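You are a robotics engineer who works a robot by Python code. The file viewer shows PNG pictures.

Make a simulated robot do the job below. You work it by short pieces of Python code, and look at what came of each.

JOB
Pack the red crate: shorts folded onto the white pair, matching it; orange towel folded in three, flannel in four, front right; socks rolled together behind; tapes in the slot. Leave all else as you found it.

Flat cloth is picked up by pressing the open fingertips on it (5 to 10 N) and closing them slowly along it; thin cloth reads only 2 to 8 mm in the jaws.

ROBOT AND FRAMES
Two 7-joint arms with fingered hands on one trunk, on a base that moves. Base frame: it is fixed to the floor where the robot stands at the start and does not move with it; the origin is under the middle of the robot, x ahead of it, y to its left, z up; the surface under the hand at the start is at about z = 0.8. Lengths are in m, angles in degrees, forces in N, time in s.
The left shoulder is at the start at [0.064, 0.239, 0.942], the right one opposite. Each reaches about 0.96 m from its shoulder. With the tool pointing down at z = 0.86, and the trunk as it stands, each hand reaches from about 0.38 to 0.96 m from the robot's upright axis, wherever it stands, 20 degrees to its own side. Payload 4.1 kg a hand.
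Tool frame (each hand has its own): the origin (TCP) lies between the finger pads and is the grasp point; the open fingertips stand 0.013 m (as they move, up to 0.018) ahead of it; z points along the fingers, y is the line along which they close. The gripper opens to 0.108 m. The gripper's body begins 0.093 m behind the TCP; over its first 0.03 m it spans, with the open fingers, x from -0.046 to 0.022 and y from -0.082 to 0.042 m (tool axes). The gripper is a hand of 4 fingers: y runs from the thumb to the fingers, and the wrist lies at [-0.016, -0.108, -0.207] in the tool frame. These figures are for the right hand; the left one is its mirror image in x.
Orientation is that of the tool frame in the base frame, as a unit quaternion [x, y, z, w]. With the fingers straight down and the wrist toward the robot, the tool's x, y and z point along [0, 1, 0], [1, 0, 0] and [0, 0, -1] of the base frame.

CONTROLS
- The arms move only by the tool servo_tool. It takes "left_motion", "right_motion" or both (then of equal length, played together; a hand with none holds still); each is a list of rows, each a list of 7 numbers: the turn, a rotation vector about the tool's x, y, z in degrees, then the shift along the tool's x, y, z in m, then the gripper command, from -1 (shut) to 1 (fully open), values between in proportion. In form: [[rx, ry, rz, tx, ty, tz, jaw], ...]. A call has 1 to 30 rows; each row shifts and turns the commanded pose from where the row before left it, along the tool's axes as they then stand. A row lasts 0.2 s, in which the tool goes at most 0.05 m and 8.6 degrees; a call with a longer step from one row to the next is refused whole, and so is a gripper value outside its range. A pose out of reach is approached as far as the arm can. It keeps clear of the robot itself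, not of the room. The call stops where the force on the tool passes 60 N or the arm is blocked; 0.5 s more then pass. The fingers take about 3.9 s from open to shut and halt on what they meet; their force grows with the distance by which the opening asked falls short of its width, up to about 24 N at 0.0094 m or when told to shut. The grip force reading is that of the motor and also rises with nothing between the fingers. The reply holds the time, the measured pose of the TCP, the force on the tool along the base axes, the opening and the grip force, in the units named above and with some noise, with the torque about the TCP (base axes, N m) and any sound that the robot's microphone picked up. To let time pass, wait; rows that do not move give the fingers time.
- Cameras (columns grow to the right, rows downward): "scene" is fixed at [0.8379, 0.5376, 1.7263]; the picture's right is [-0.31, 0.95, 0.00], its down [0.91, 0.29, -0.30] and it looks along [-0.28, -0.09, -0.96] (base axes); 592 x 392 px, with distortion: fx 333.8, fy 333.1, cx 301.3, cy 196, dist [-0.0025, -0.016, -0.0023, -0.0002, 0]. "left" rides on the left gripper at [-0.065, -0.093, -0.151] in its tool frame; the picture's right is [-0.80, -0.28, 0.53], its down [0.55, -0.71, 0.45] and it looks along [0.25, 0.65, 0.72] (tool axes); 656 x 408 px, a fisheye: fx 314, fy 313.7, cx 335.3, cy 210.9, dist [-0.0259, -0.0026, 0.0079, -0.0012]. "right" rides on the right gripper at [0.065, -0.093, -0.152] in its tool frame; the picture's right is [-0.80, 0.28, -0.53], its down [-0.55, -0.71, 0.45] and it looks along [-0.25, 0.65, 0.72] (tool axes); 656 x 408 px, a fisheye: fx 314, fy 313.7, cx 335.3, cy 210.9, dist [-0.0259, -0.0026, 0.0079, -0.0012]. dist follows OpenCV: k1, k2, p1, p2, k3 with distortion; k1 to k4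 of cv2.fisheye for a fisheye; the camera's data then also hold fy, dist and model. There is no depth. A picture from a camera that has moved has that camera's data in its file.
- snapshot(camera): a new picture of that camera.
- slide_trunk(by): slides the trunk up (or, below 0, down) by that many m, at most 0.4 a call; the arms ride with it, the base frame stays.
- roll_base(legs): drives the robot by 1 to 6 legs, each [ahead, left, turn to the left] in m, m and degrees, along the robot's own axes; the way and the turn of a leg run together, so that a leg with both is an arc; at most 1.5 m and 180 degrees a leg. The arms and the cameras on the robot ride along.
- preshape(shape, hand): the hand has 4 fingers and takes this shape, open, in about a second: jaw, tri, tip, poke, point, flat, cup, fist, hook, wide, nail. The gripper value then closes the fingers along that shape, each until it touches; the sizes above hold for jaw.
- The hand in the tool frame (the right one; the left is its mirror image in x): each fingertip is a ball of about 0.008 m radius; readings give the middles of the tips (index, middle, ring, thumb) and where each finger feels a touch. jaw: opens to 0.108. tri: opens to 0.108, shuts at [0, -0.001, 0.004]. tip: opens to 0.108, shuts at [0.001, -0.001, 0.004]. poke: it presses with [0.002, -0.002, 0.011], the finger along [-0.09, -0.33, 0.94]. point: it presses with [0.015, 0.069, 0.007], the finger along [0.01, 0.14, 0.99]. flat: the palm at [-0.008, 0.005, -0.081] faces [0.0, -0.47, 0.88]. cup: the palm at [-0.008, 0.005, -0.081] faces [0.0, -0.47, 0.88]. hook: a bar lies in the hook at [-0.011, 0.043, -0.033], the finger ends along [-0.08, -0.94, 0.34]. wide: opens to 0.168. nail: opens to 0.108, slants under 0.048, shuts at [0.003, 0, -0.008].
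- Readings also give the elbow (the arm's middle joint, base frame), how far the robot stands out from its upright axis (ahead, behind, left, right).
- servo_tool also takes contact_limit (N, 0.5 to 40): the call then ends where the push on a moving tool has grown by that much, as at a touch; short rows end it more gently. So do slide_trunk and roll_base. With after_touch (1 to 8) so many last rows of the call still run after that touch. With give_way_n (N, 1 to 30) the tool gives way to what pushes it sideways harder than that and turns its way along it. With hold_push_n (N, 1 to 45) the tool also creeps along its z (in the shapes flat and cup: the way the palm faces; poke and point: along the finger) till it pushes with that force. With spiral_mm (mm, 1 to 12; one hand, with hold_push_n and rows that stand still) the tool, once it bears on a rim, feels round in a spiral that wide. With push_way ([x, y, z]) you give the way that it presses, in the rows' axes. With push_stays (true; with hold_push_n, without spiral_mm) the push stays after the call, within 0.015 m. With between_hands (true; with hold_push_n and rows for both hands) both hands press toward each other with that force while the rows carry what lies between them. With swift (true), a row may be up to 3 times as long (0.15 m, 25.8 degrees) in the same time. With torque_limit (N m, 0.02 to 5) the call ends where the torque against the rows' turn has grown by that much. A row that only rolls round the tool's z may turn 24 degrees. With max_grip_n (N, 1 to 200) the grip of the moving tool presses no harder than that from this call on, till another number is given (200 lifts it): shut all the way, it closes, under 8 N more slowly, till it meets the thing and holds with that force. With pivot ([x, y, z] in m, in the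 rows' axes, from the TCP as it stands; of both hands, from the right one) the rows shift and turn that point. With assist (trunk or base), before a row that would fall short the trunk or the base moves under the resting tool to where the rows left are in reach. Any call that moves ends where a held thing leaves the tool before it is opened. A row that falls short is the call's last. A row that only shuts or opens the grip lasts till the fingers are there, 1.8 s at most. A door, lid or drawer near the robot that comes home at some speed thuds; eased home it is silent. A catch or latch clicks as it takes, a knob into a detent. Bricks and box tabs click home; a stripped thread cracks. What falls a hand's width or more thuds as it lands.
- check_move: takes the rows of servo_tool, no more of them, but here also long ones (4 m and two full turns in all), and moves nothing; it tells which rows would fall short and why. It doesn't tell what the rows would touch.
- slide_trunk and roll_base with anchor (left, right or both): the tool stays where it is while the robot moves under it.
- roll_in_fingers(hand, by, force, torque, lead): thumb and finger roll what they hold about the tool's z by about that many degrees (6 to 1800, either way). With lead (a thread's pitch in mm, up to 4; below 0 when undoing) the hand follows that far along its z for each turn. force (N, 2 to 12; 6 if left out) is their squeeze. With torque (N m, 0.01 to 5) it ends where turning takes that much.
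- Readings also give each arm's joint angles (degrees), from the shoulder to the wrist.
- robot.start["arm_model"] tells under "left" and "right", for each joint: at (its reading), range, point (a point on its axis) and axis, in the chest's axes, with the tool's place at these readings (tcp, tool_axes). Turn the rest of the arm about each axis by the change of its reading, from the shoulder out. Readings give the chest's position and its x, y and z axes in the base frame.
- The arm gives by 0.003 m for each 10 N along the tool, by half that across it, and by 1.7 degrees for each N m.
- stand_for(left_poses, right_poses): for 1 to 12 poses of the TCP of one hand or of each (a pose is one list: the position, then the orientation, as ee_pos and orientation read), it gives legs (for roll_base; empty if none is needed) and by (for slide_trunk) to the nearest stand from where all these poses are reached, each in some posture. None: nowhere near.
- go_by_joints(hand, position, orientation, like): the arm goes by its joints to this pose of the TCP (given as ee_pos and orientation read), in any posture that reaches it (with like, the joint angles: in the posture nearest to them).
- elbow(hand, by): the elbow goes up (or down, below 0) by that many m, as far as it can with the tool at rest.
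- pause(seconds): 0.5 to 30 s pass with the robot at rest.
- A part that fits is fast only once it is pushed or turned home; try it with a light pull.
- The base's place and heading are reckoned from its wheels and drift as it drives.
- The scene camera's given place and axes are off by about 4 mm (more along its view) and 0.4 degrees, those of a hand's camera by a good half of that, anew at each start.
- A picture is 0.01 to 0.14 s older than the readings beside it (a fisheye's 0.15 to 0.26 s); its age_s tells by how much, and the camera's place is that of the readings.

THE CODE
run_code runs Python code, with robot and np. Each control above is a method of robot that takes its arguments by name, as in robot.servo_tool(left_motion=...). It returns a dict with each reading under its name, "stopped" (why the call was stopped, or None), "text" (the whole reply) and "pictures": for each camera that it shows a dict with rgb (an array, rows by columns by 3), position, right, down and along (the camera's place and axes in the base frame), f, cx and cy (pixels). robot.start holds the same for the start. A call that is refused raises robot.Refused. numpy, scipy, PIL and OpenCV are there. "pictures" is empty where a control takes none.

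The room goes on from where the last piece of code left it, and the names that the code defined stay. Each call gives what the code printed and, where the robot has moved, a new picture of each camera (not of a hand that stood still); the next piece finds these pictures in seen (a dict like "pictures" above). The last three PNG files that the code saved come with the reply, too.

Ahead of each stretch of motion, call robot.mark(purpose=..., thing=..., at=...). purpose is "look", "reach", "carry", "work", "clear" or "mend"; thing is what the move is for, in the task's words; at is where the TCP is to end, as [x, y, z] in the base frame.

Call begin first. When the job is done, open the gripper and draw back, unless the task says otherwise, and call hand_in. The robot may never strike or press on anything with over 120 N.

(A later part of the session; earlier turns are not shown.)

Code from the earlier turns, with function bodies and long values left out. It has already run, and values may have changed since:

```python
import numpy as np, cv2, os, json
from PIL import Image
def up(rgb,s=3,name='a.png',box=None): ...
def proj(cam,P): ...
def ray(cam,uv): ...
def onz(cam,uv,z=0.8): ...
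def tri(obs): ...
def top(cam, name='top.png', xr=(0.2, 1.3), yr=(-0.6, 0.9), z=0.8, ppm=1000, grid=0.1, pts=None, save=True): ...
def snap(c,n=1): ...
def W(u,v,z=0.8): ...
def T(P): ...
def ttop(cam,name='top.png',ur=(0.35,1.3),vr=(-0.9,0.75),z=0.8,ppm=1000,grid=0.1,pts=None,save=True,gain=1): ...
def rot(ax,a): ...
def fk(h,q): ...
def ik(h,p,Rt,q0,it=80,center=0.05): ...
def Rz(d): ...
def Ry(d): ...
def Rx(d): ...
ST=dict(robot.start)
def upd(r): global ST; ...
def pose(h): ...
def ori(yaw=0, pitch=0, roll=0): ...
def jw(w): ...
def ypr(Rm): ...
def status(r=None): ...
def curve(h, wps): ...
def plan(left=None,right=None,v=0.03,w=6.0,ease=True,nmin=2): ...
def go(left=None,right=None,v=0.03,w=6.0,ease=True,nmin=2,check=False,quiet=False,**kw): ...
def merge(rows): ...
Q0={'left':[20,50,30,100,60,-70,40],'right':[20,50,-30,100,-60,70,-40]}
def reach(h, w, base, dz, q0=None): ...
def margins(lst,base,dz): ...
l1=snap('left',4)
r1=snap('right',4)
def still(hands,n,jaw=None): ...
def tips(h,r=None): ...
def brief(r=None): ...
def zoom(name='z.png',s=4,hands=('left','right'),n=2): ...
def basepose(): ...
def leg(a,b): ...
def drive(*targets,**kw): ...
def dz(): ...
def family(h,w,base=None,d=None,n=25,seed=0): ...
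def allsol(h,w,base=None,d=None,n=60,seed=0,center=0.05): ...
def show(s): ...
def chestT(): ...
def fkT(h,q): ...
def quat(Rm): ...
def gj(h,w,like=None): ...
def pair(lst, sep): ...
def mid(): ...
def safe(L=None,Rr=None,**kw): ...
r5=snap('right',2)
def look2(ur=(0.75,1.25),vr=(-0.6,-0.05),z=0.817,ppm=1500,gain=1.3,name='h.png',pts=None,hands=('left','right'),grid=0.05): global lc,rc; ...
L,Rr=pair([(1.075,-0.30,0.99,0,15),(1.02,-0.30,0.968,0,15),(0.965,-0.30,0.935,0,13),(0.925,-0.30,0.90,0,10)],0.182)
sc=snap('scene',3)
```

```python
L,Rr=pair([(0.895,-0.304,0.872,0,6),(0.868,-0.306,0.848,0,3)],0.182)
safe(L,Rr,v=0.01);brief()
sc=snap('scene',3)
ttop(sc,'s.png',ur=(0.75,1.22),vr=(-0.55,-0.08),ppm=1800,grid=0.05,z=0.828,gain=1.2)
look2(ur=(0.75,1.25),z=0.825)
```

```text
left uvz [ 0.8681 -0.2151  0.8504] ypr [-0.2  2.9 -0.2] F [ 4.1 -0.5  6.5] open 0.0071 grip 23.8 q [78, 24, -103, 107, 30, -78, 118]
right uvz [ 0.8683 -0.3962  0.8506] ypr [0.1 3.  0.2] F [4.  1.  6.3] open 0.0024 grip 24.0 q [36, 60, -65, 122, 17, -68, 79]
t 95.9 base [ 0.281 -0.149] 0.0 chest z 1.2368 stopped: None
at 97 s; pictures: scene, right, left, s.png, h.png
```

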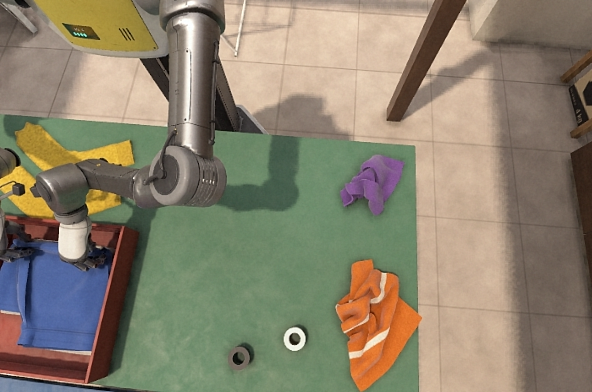

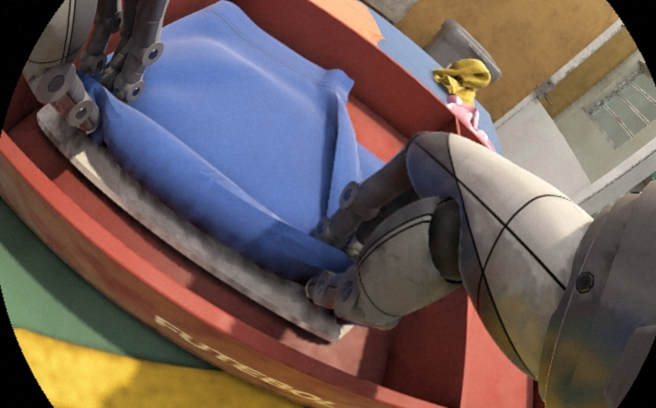

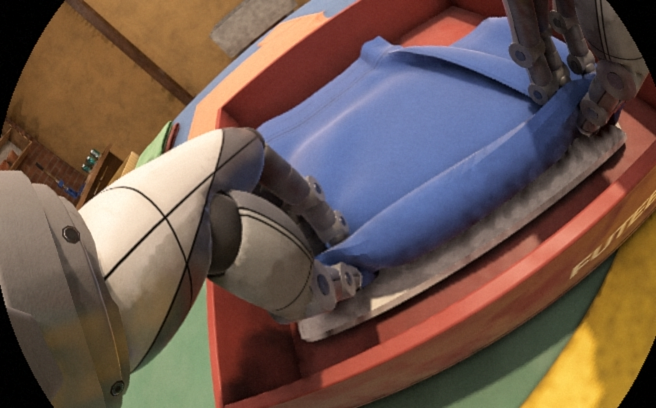

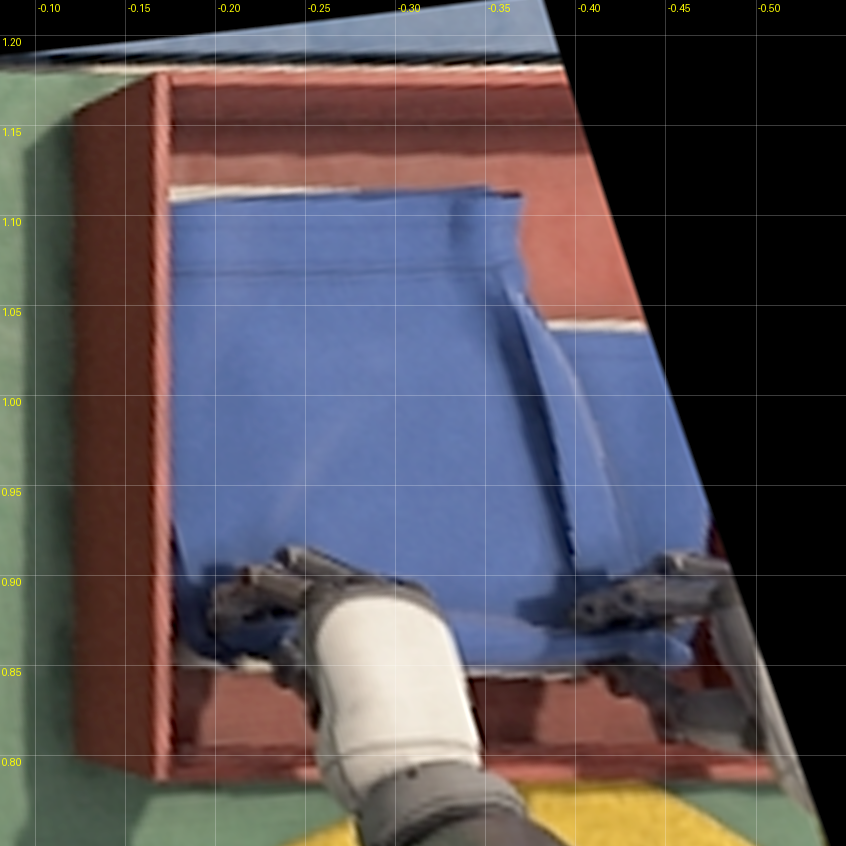

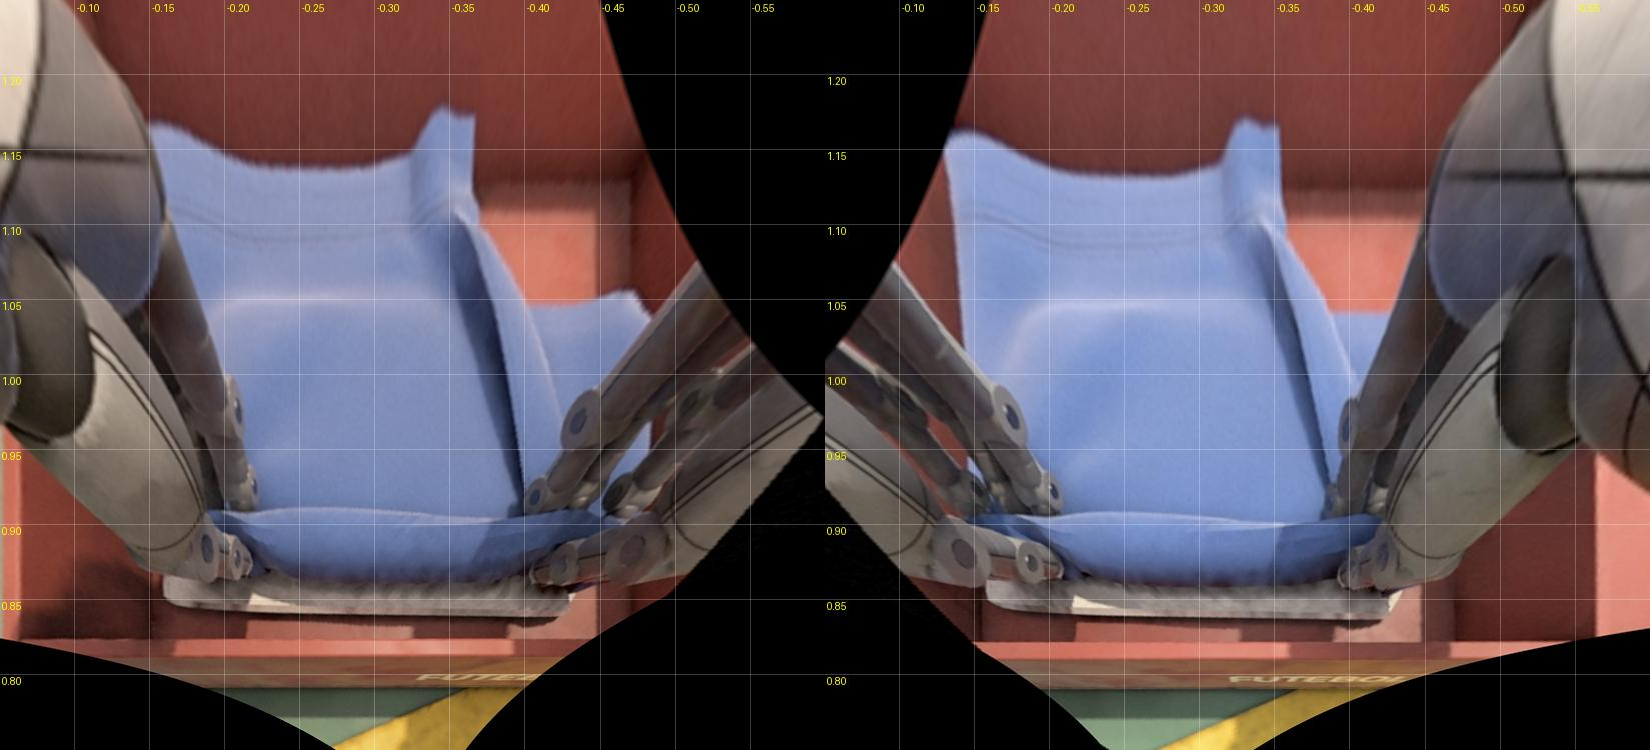

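```python
robot.mark(purpose='clear',thing='shorts',at=W(0.88,-0.306,0.98).tolist())
L,Rr=pair([(0.869,-0.306,0.857,0,-5)],0.182)
go(L,Rr,v=0.005,w=3)
r=upd(robot.servo_tool(**still(['left','right'],3,jw(0.042))));status();brief()
L,Rr=pair([(0.872,-0.306,0.90,0,-5),(0.875,-0.306,0.97,0,0)],0.19)
safe(L,Rr,v=0.02)
sc=snap('scene',3)
ttop(sc,'s.png',ur=(0.75,1.22),vr=(-0.55,-0.08),ppm=1800,grid=0.05,z=0.828,gain=1.2)
look2(ur=(0.75,1.25),z=0.825,vr=(-0.65,-0.05),ppm=1400)
```

```text
left uvz [ 0.8686 -0.2149  0.8559] ypr [ 0.2 -5.   0.1] F [ 2.3 -1.6  1.7] open 0.0071 grip 24.4 q [80, 25, -100, 106, 41, -75, 113]
right uvz [ 0.8683 -0.3973  0.8556] ypr [-0.2 -5.  -0.3] F [1.1 0.4 3.1] open 0.0017 grip 24.0 q [41, 60, -65, 121, 30, -71, 75]
t 98.7 base [ 0.281 -0.149] 0.0 chest z 1.2374 stopped: None
left uvz [ 0.8684 -0.2148  0.855 ] ypr [ 0.2 -5.1  0.2] F [ 2.  -0.3  0.5] open 0.0408 grip 0.1 q [79, 25, -100, 106, 41, -75, 113]
right uvz [ 0.868  -0.3972  0.8555] ypr [-0.  -5.1 -0.2] F [-0.7 -0.4  2.1] open 0.0415 grip 0.1 q [41, 60, -65, 121, 30, -71, 75]
t 100.8 base [ 0.281 -0.149] 0.0 chest z 1.2374 stopped: None
   left_mean force: [2.03, -0.04, 0.94]
   right_mean force: [-0.28, -0.23, 2.25]
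left uvz [ 0.8747 -0.2111  0.9697] ypr [0.3 0.  0.2] F [ 0.7 -0.5  0.8] open 0.0411 grip 0.1 q [89, 30, -95, 115, 46, -81, 113]
right uvz [ 0.8755 -0.4016  0.97  ] ypr [-0.1  0.   0.2] F [-1.3 -0.8  0.6] open 0.0415 grip 0.2 q [48, 67, -59, 130, 37, -77, 76]
t 102.8 base [ 0.281 -0.149] 0.0 chest z 1.2372 stopped: None
at 103 s; pictures: scene, right, left, s.png, h.png
```

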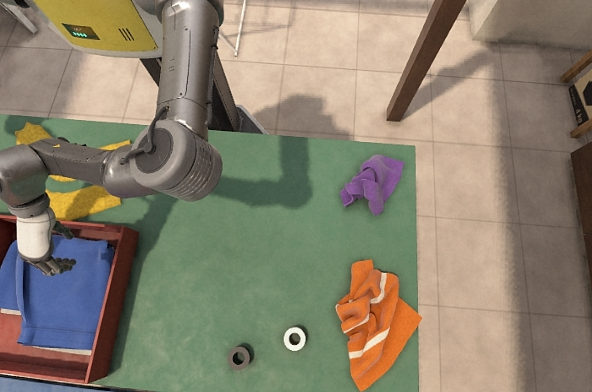

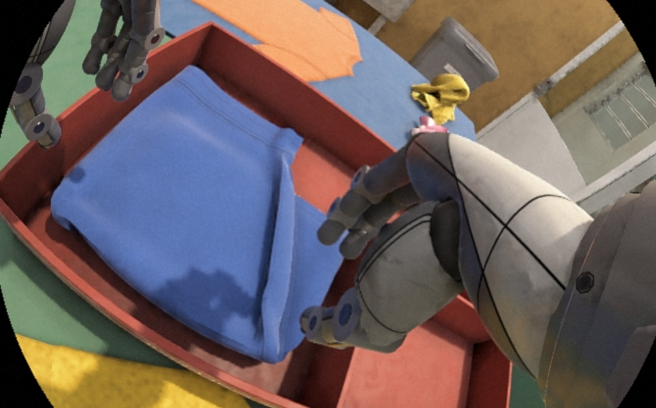

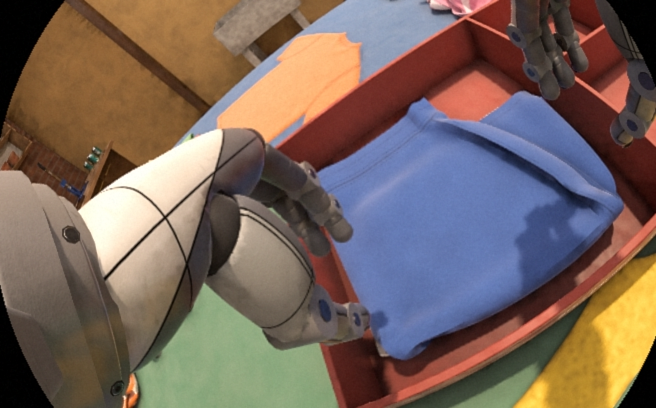

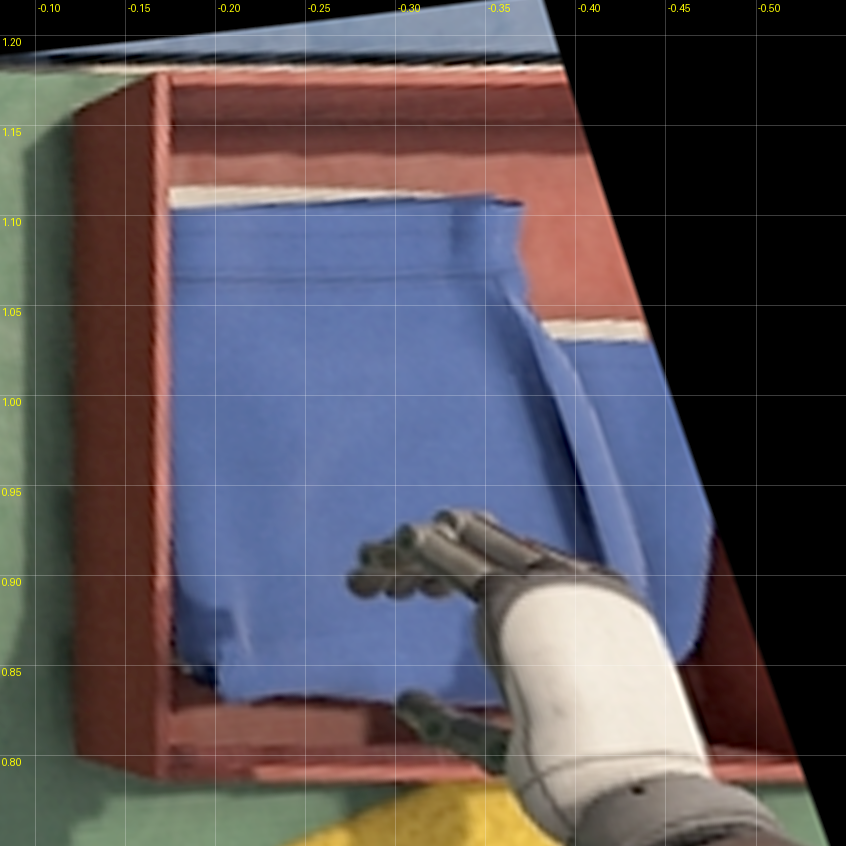

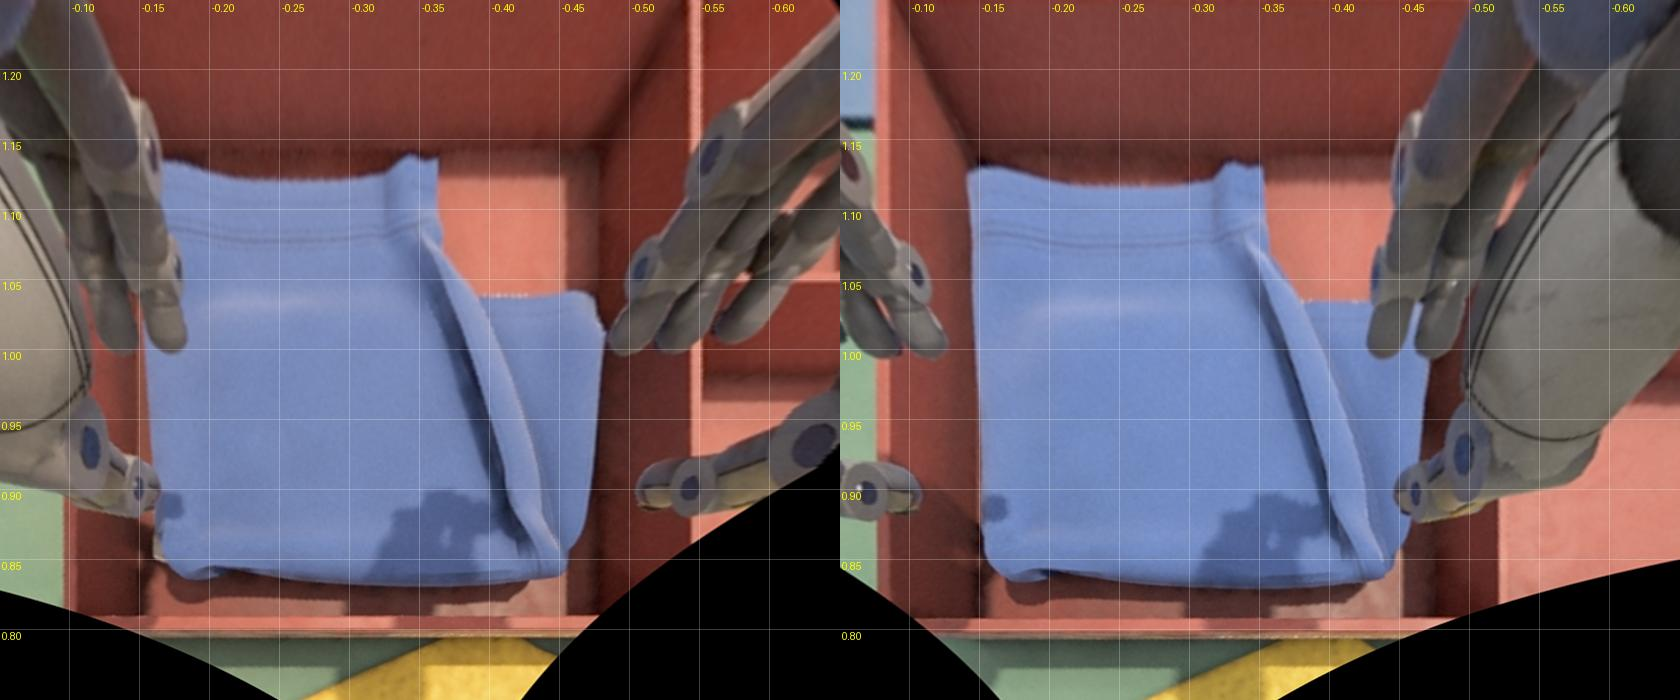

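```python
rcS=rc;lcS=lc
ims=[]
for c in (r5,rcS):
    ttop(c,'_tmp.jpg',ur=(0.75,1.22),vr=(-0.9,-0.42),ppm=1700,grid=0.05,z=0.883,gain=1.2);ims.append(np.asarray(Image.open('_tmp.jpg')))
Image.fromarray(np.hstack(ims)).save('a.png')
ims=[]
ims.append(np.asarray(Image.fromarray(r1['rgb']).crop((70,0,220,95)).resize((900,570),Image.BICUBIC)))
ims.append(np.asarray(Image.fromarray(l1['rgb']).crop((245,35,395,130)).resize((900,570),Image.BICUBIC)))
Image.fromarray(np.hstack(ims)).save('b.png')
sc=snap('scene',12)
ttop(sc,'c.png',ur=(0.78,1.18),vr=(0.38,0.7),ppm=3000,grid=0.05,z=0.81,gain=1.0)
```

```text
at 103 s; pictures: a.png, b.png, c.png
```

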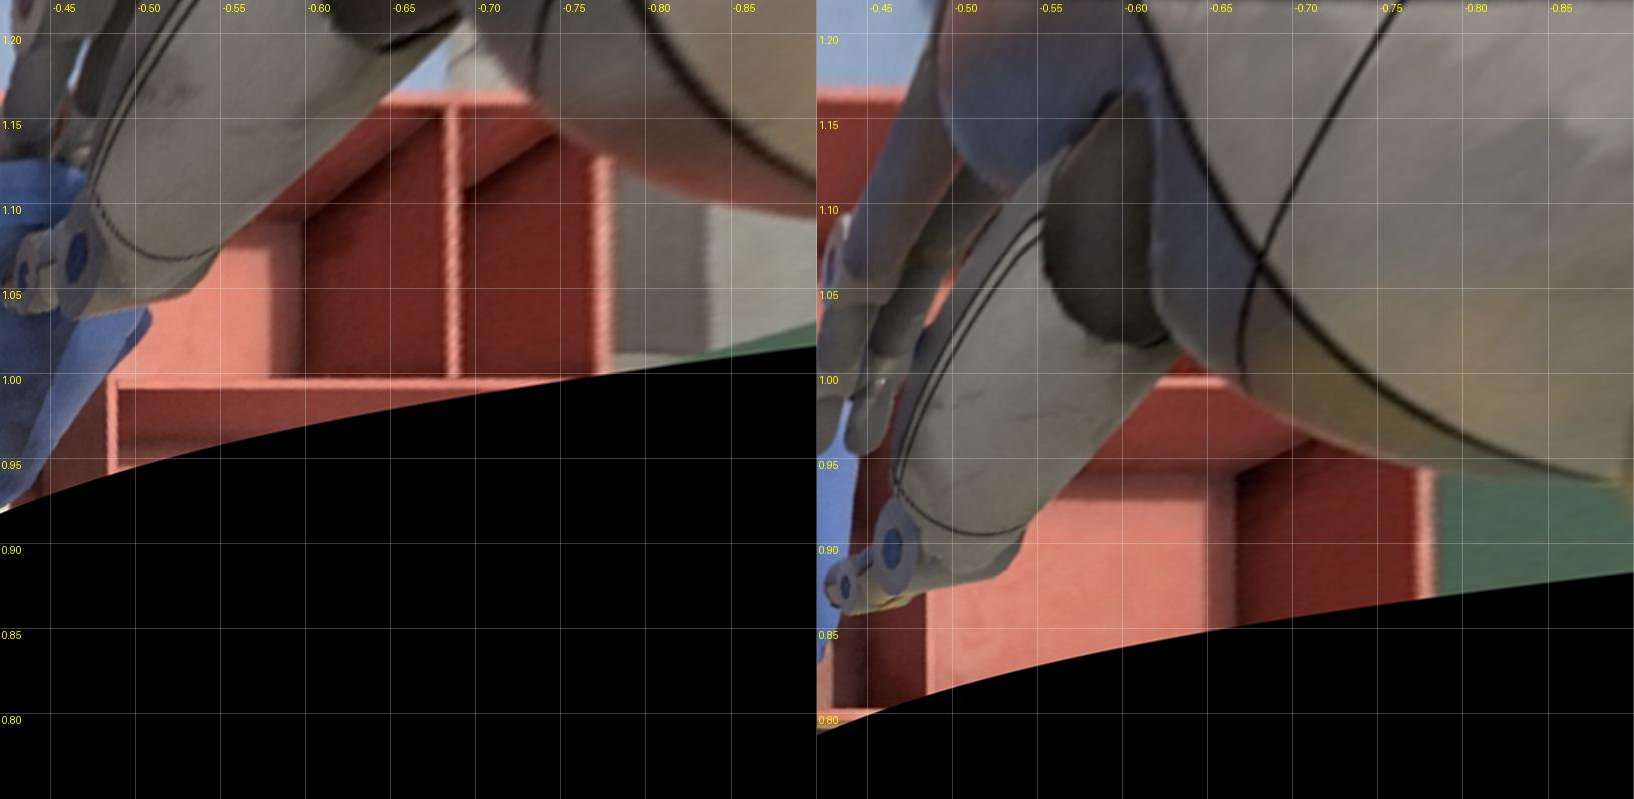

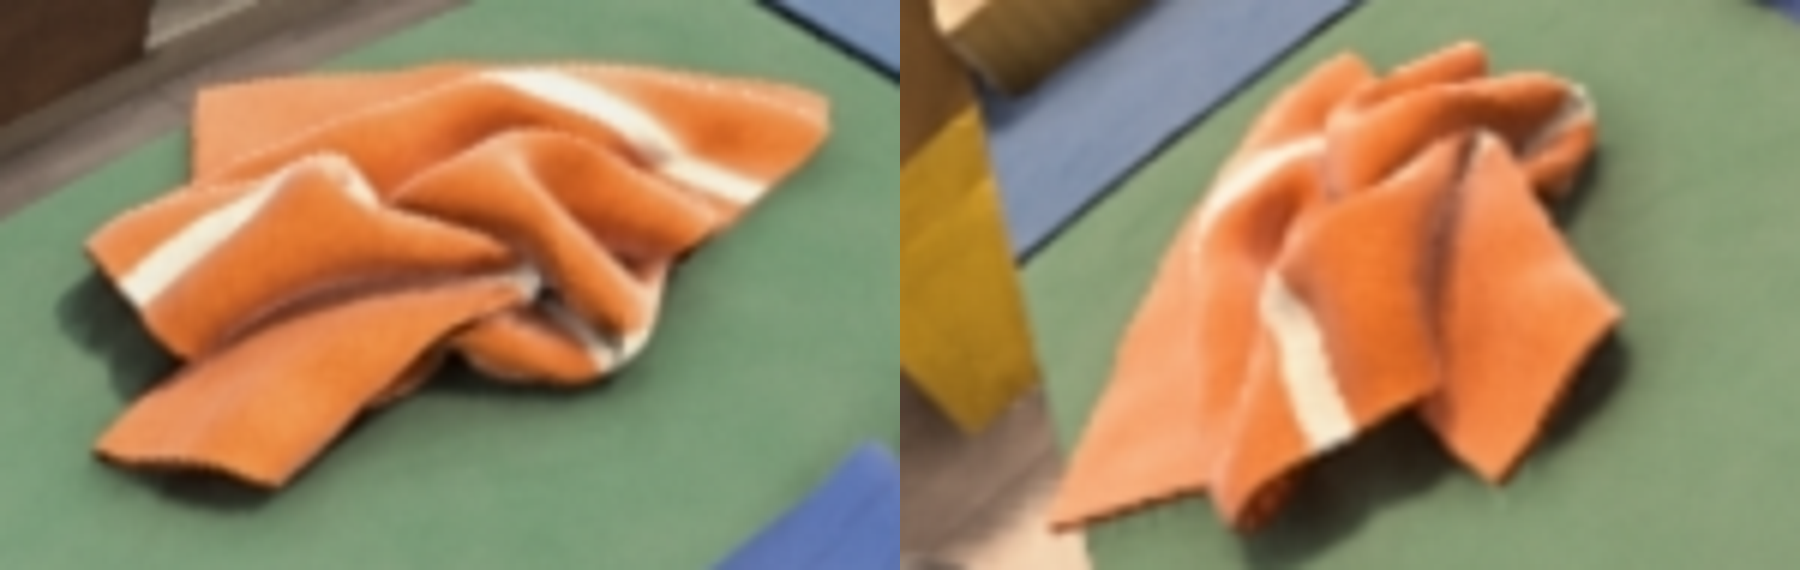

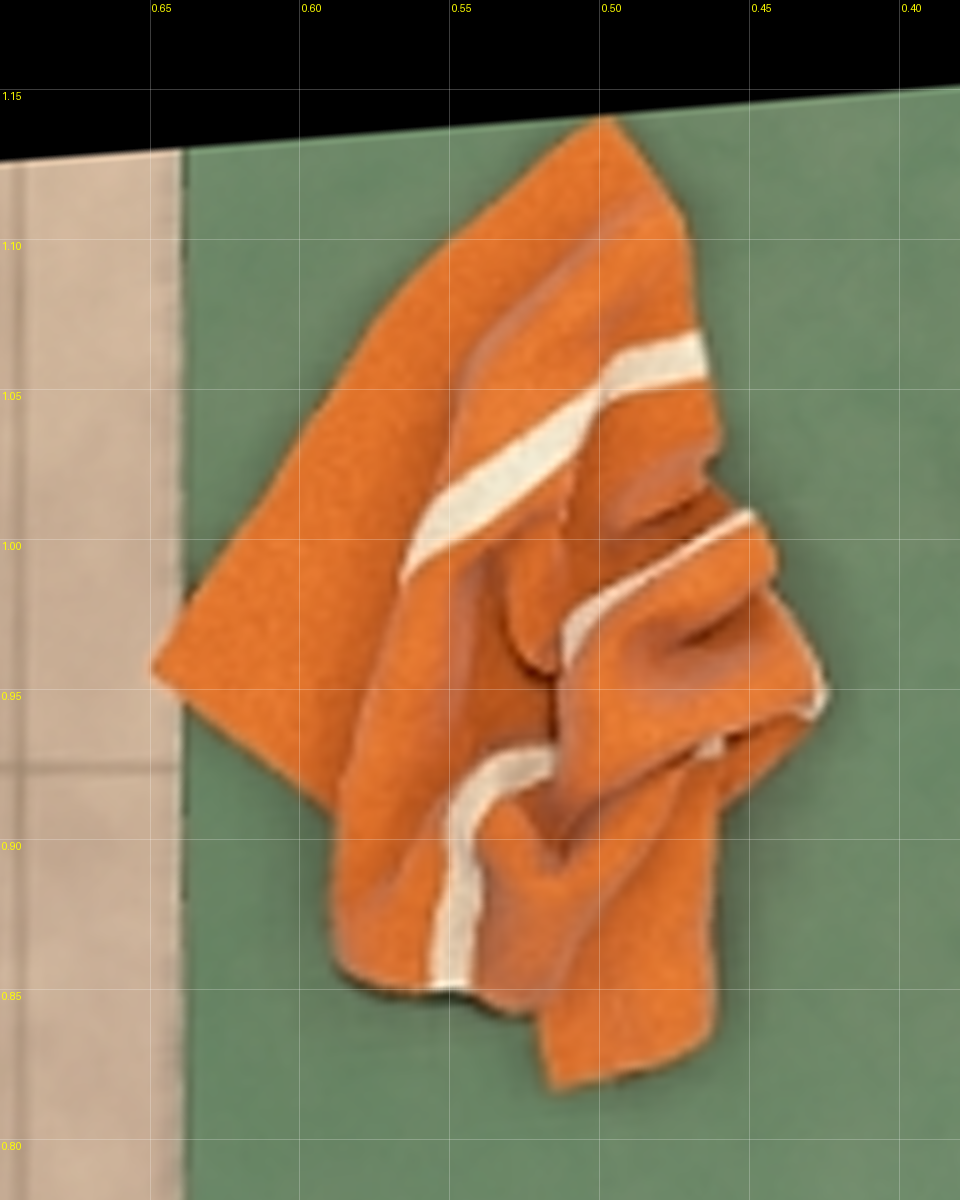

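```python
Q0['left']=list(ST['left_joint angles']);Q0['right']=list(ST['right_joint angles'])
A=np.array([0.957,0.650]);B=np.array([1.141,0.497]);e=(B-A)/np.linalg.norm(B-A);nrm=np.array([-e[1],e[0]]);print(e,nrm,np.degrees(np.arctan2(nrm[1],nrm[0])))
gl=A+e*0.03-nrm*0.013;gr=B-e*0.025-nrm*0.013;print(gl,gr,np.linalg.norm(gl-gr))
C=[('left',(*gl,0.812,50,0,0)),('right',(*gr,0.812,50,0,0)),('left',(*(gl-0.08*nrm),1.26,50,10,0)),('right',(*(gr-0.08*nrm),1.26,50,10,0))]
for b in [(0.36,0.2,30),(0.36,0.2,20),(0.33,0.22,35),(0.36,0.15,35),(0.38,0.2,40)]:
    print(b,margins(C,b,dz()))
for b in [(0.08,0.03,0),(0.02,0.03,0)]:
  for p in (0,20,35):
    D=[('left',(0.58,0.125,1.22,0,p,0)),('right',(0.58,-0.065,1.22,0,p,0)),('left',(0.88,0.125,0.95,0,0,0)),('right',(0.88,-0.065,0.95,0,0,0)),('left',(0.62,0.125,0.812,0,0,0)),('right',(0.62,-0.065,0.812,0,0,0))]
    print(b,p,margins(D,b,dz()))
```

```text
[ 0.76890589 -0.63936197] [0.63936197 0.76890589] 50.255740579905385
[0.97175547 0.62082336] [1.11346565 0.50298827] 0.18430106560565096
(0.36, 0.2, 30) [39, 50, 29, 40]
(0.36, 0.2, 20) [36, 33, 25, 50]
(0.33, 0.22, 35) [33, 59, 31, 39]
(0.36, 0.15, 35) [41, 50, 31, 42]
(0.38, 0.2, 40) [34, 62, 31, 28]
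(0.08, 0.03, 0) 0 [3, 3, 52, 47, 24, 25]
(0.08, 0.03, 0) 20 [-100, -96, 52, 47, 24, 25]
(0.08, 0.03, 0) 35 [-150, -149, 52, 47, 24, 25]
(0.02, 0.03, 0) 0 [12, 12, 49, 47, 33, 34]
(0.02, 0.03, 0) 20 [2, 2, 49, 47, 33, 34]
(0.02, 0.03, 0) 35 [-27, -26, 49, 47, 33, 34]
at 103 s; pictures: none, as the robot has not moved
```

```python
robot.mark(purpose='reach',thing='orange towel',at=W(*gr,0.812).tolist())
drive((0.33,0.2,30))
l6=snap('left',2);r6=snap('right',2)
off=np.array([-0.004,0.009])
safe([(*(gl+off),0.875,50,-1,0,0.03)],[(*(gr+off),0.875,50,-1,0,0.03)],v=0.025)
look2(ur=(0.85,1.2),vr=(0.38,0.75),z=0.803,ppm=2200,pts=np.r_[tips('left'),tips('right')],gain=1.0)
```

```text
left uvz [0.8751 0.4458 0.9698] ypr [30.6 -0.   0.1] F [1.7 2.4 1.2] open 0.0411 grip 0.1 q [89, 30, -95, 115, 46, -81, 113]
right uvz [0.9721 0.2819 0.9697] ypr [30.3 -0.   0.1] F [-0.1 -1.   2.5] open 0.0415 grip 0.1 q [48, 67, -59, 130, 37, -76, 76]
t 105.7 base [0.333 0.198] 30.1 chest z 1.2372 stopped: None
left uvz [0.9676 0.6302 0.8753] ypr [50.  -1.3 -0.2] F [2.2 1.  1. ] open 0.0309 grip 0.0 q [80, 29, -97, 81, 49, -67, 106]
right uvz [1.11   0.5125 0.8756] ypr [49.8 -1.2 -0. ] F [ 0.8 -1.5  2.5] open 0.0309 grip 0.1 q [65, 31, -68, 66, 54, -50, 35]
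t 108.9 base [0.333 0.198] 30.1 chest z 1.2363 stopped: None
at 109 s; pictures: scene, right, left, h.png
```

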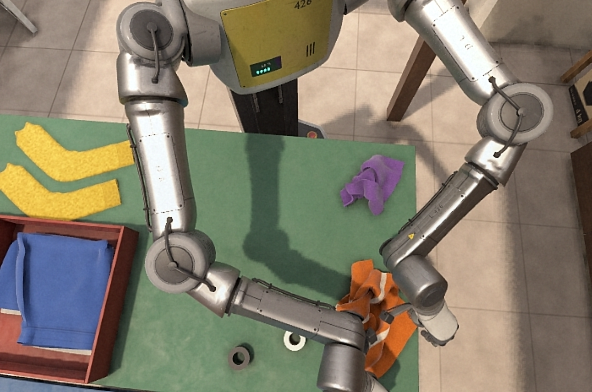

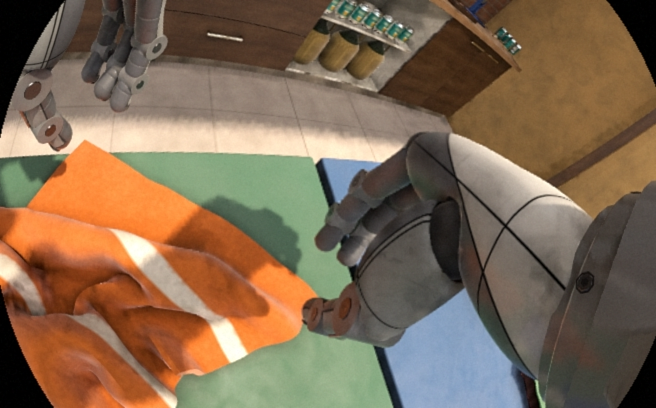

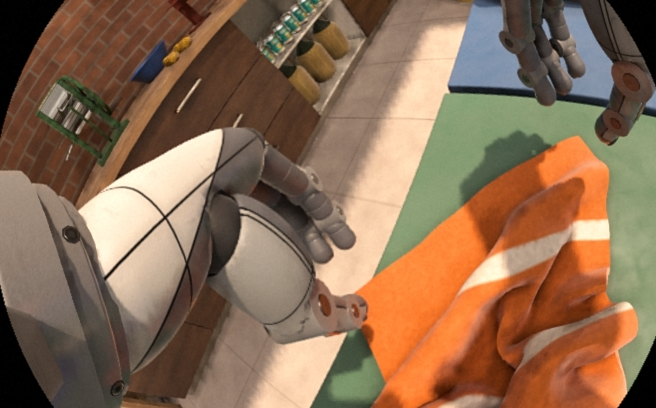

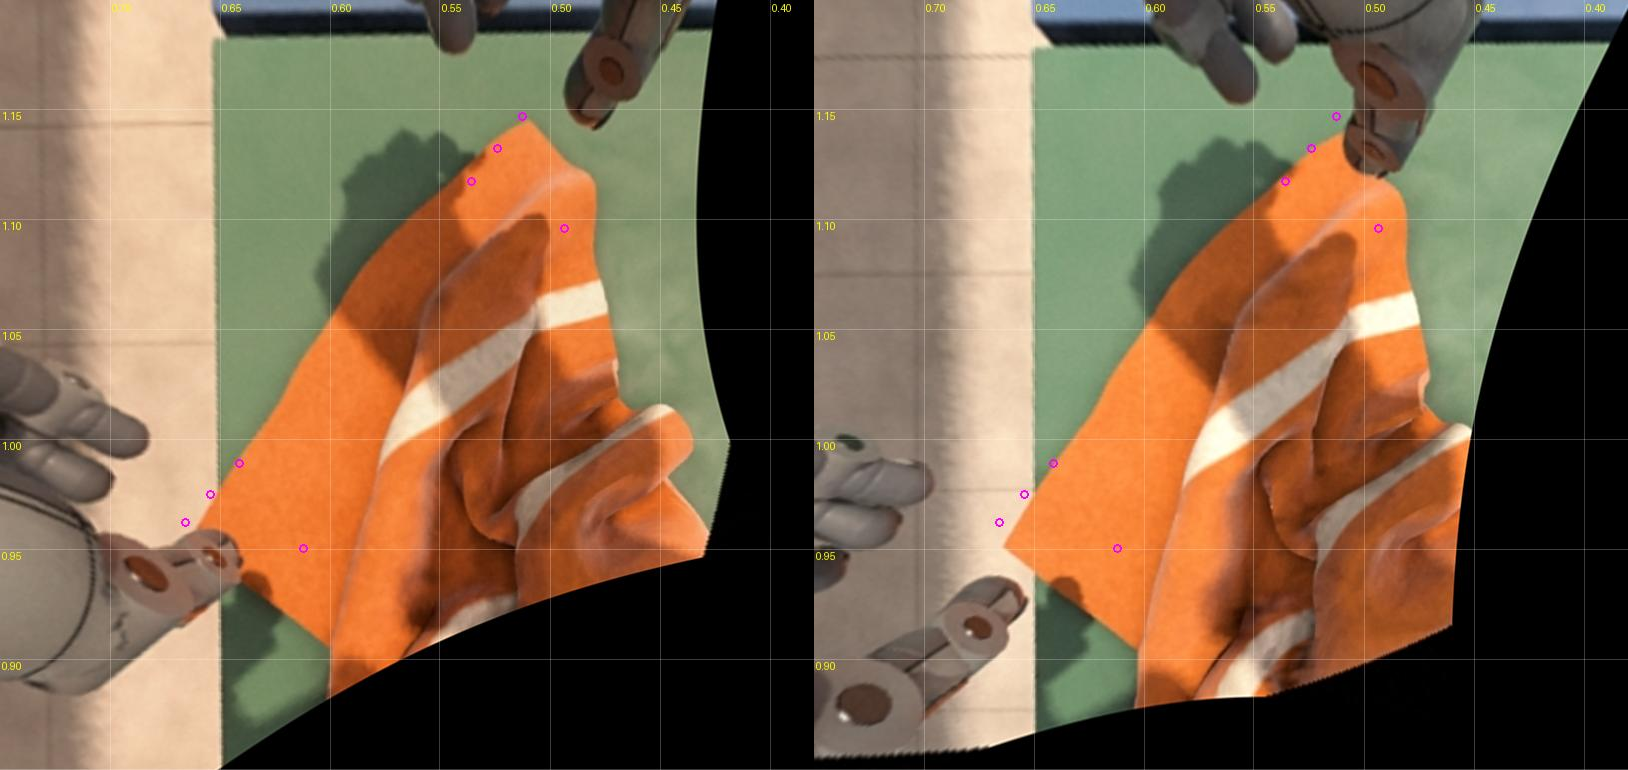

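```python
def pinch(L=None,Rr=None,zfast=0.824,zend=0.804,force=6,nclose=7,v=0.015):
    # L, Rr: (u,v,yaw,pitch,roll)
    f=lambda g,z:None if g is None else [(g[0],g[1],z,g[2],g[3],g[4])]
    hs=[h for h,g in (('left',L),('right',Rr)) if g is not None]
    if zfast is not None: safe(f(L,zfast),f(Rr,zfast),v=v,quiet=True)
    go(f(L,zend),f(Rr,zend),v=0.0025,ease=False,contact_limit=5,quiet=True)
    r=upd(robot.servo_tool(**still(hs,3),hold_push_n=force))
    for h in hs: print(h,'tips',tips(h).tolist())
    brief()
    r=upd(robot.servo_tool(**still(hs,nclose,-1),hold_push_n=force));status();brief()
    return r
pinch((0.972,0.633,53,-1,0),(1.115,0.519,47,-1,0),nclose=6)
zoom()
```

```text
left tips [[0.9933, 0.6448, 0.8087], [0.9787, 0.6572, 0.8095], [0.9656, 0.668, 0.8132], [0.9568, 0.6162, 0.8114]]
right tips [[1.1211, 0.5395, 0.8091], [1.1358, 0.528, 0.8096], [1.1467, 0.5137, 0.8141], [1.1035, 0.5077, 0.8127]]
   left_mean force: [1.95, 0.04, 4.26]
   right_mean force: [-0.38, 0.12, 3.95]
left uvz [0.9724 0.6329 0.8122] ypr [52.8 -1.  -0.1] F [ 0.4 -0.1  7.4] open 0.0078 grip 23.7 q [75, 23, -99, 71, 46, -64, 107]
right uvz [1.1144 0.5192 0.8129] ypr [46.8 -1.  -0.2] F [ 1.5 -0.5  4.5] open 0.0082 grip 23.9 q [62, 24, -69, 54, 50, -44, 36]
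t 116.5 base [0.333 0.198] 30.1 chest z 1.2366 stopped: None
   left_mean force: [1.07, 1.0, 5.71]
   left_touch: [[-0.0048, 0.0121, 0.0121], -, -, -]
   right_mean force: [0.25, 0.42, 5.56]
at 117 s; pictures: scene, right, left, z.png
```

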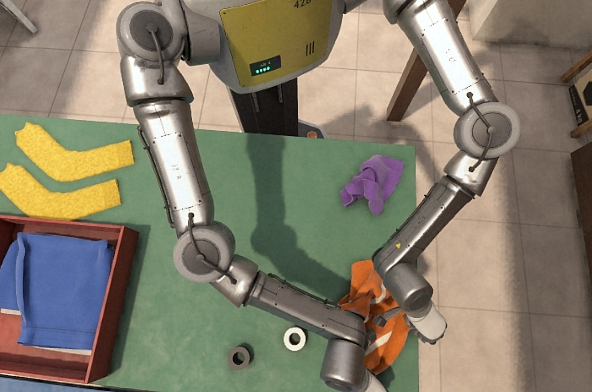

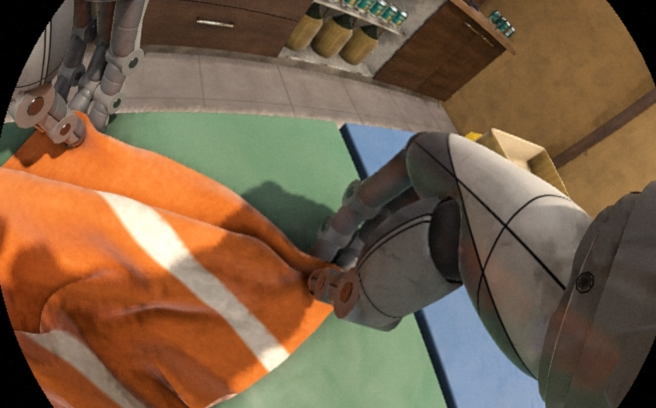

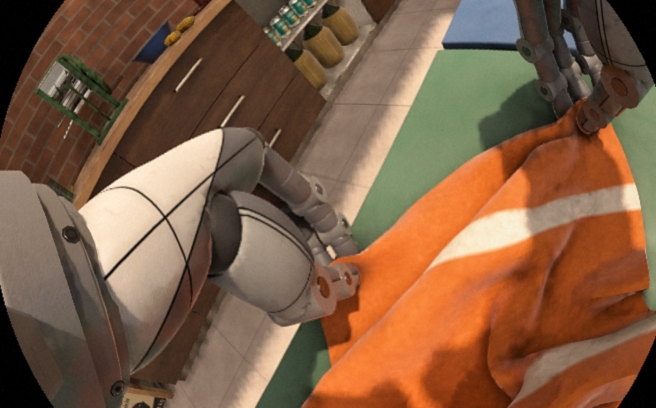

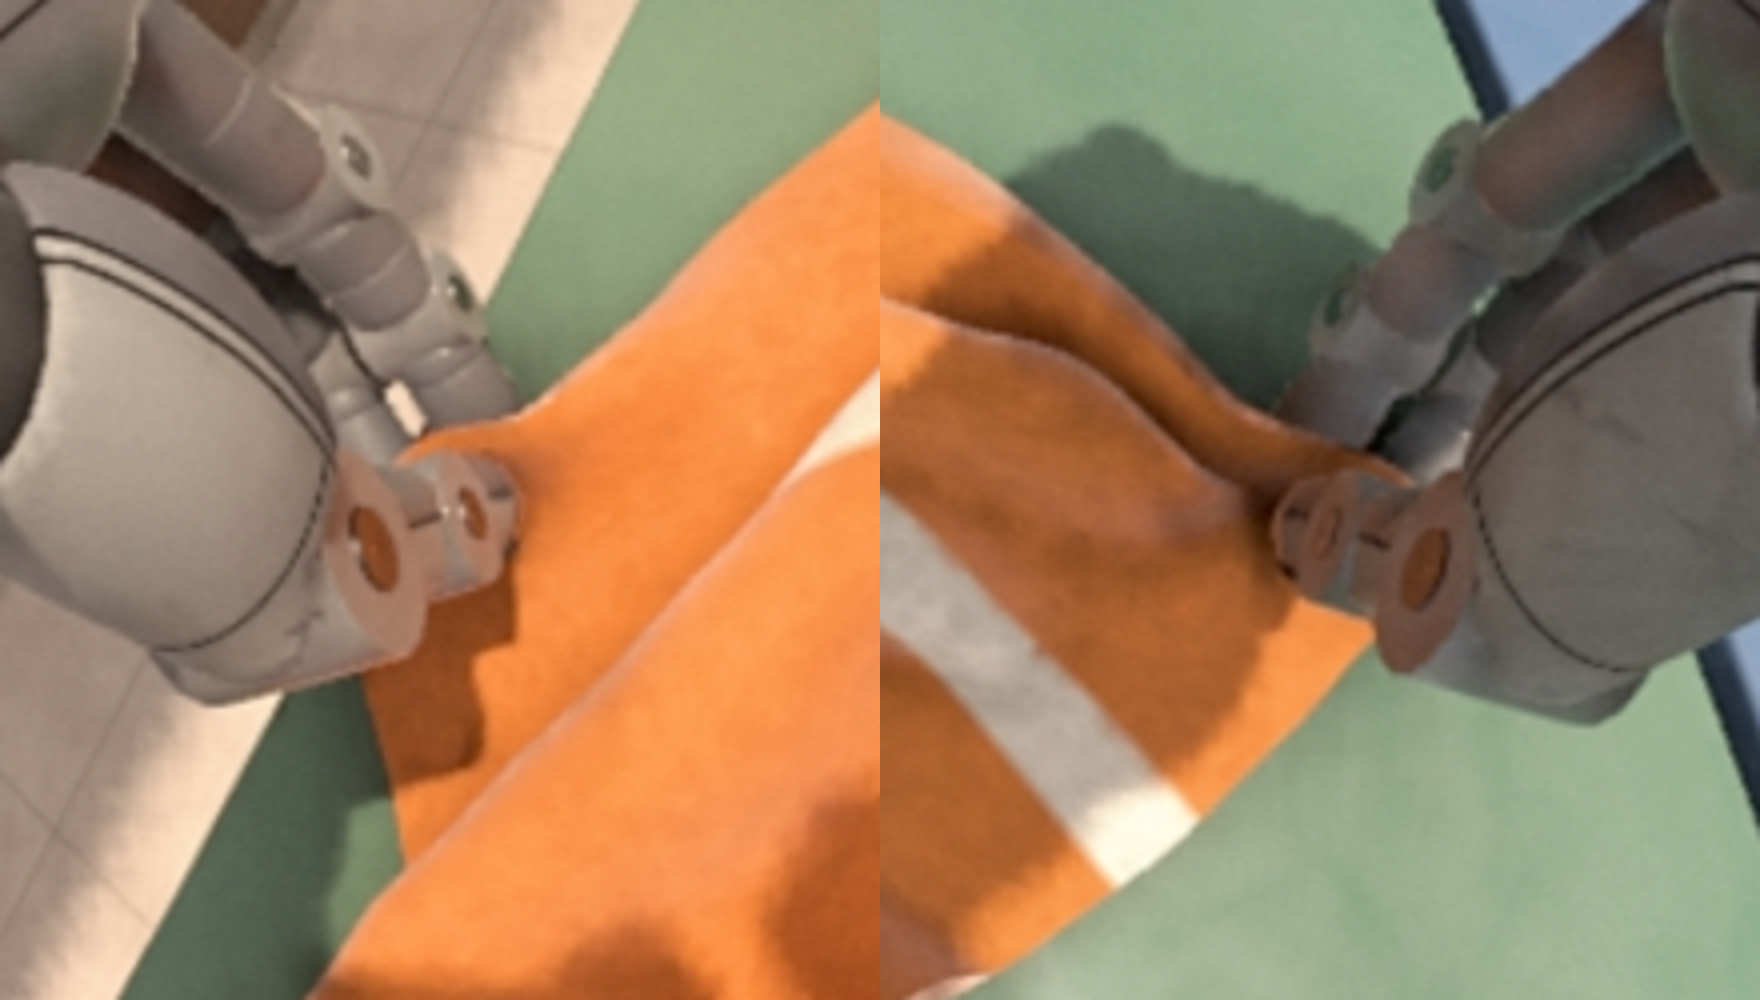

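```python
robot.mark(purpose='work',thing='orange towel: open it out and lay it flat',at=W(0.9,0.03,0.95).tolist())
m,yw,sep=mid();print(m,yw,sep)
L,Rr=pair([(m[0]-0.003,m[1]-0.004,0.86,yw,0,sep),(1.01,0.545,1.0,yw-2,0,0.185),(0.97,0.51,1.16,42,0,0.186),(0.95,0.49,1.29,32,0,0.186)],0.186)
safe(L,Rr,v=0.022);brief()
sc=snap('scene',2);up(sc['rgb'],3,'s.png',box=(200,100,592,392))
```

```text
[1.04337601 0.57605574 0.81255   ] 51.322638269637935 0.1818602210490243
left uvz [0.901  0.5658 1.2871] ypr [32.5  0.4  0.3] F [1.8 0.4 0.4] open 0.0003 grip 24.3 q [110, 47, -76, 102, 79, -86, 81]
right uvz [1.0009 0.4101 1.2887] ypr [32.1  0.   0.3] F [-1.1  0.2  1.3] open 0.002 grip 24.0 q [90, 54, -51, 105, 72, -96, 64]
t 122.0 base [0.333 0.198] 30.1 chest z 1.2374 stopped: None
at 122 s; pictures: scene, right, left, s.png
```

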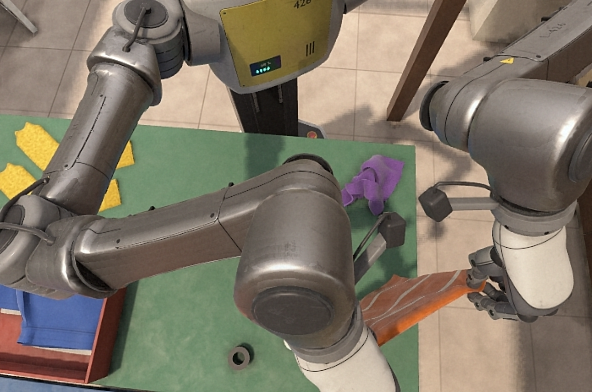

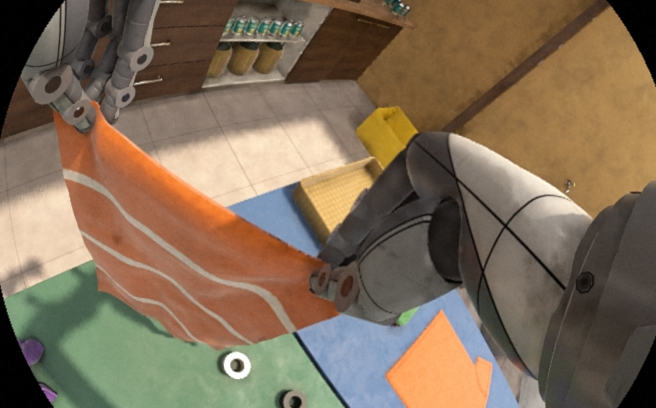

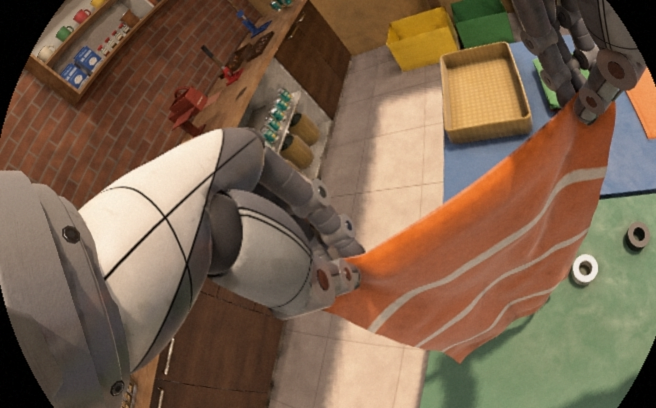

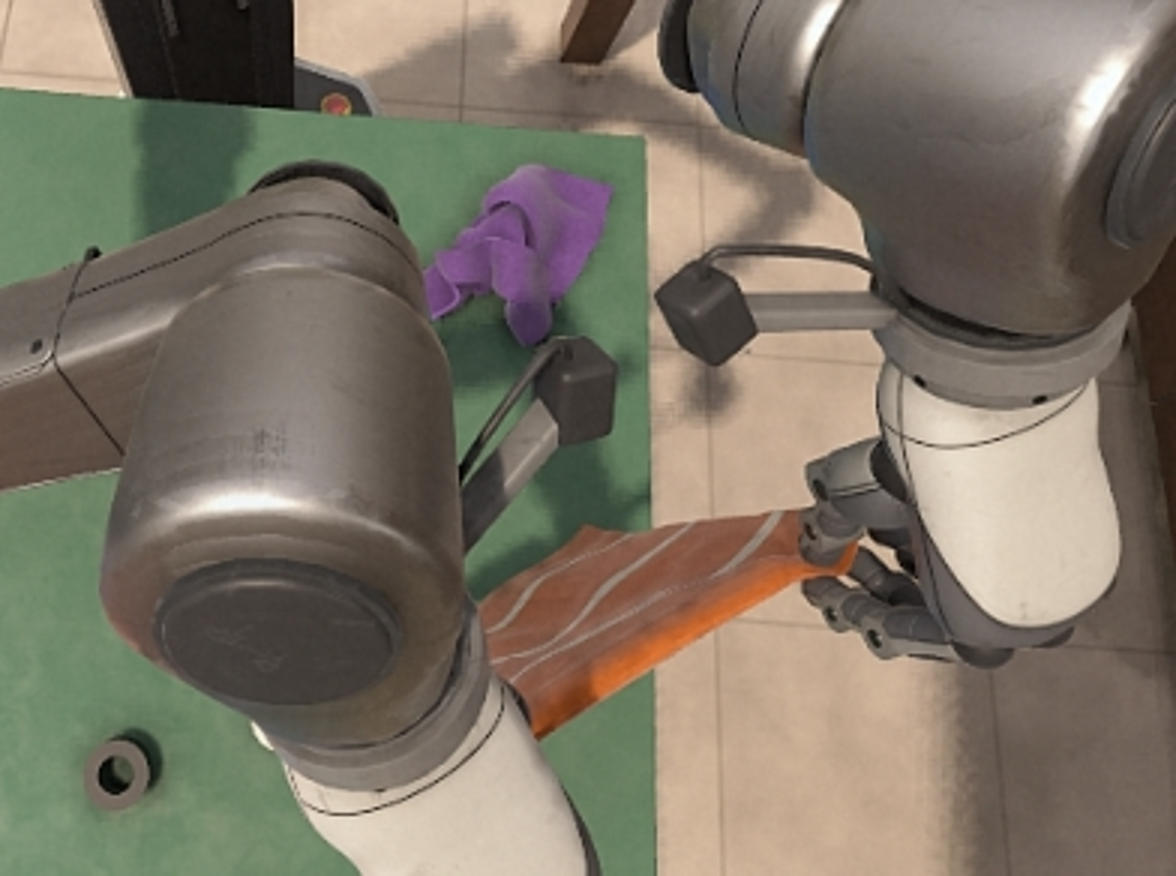

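```python
lc=snap('left',4);rc=snap('right',4)
up(lc['rgb'],4,'a.png',box=(300,60,656,408));up(rc['rgb'],4,'b.png',box=(20,70,376,408))
for nm,a,b in [('corner LB',(460,363),(98,290))]:
    P,e=tri([(lc,a),(rc,b),(sc,(395,275))]);print(nm,T(P),e)
    P,e=tri([(lc,a),(rc,b)]);print(nm,T(P),e)
```

```text
corner LB [0.85572619 0.57063364 0.86092295] [array([-0.4,  0.2]), array([2.7, 1.6]), array([ 1.5, -1.3])]
corner LB [0.85592444 0.55744818 0.92609164] [array([0. , 0.1]), array([ 0. , -0.1])]
at 125 s; pictures: a.png, b.png
```

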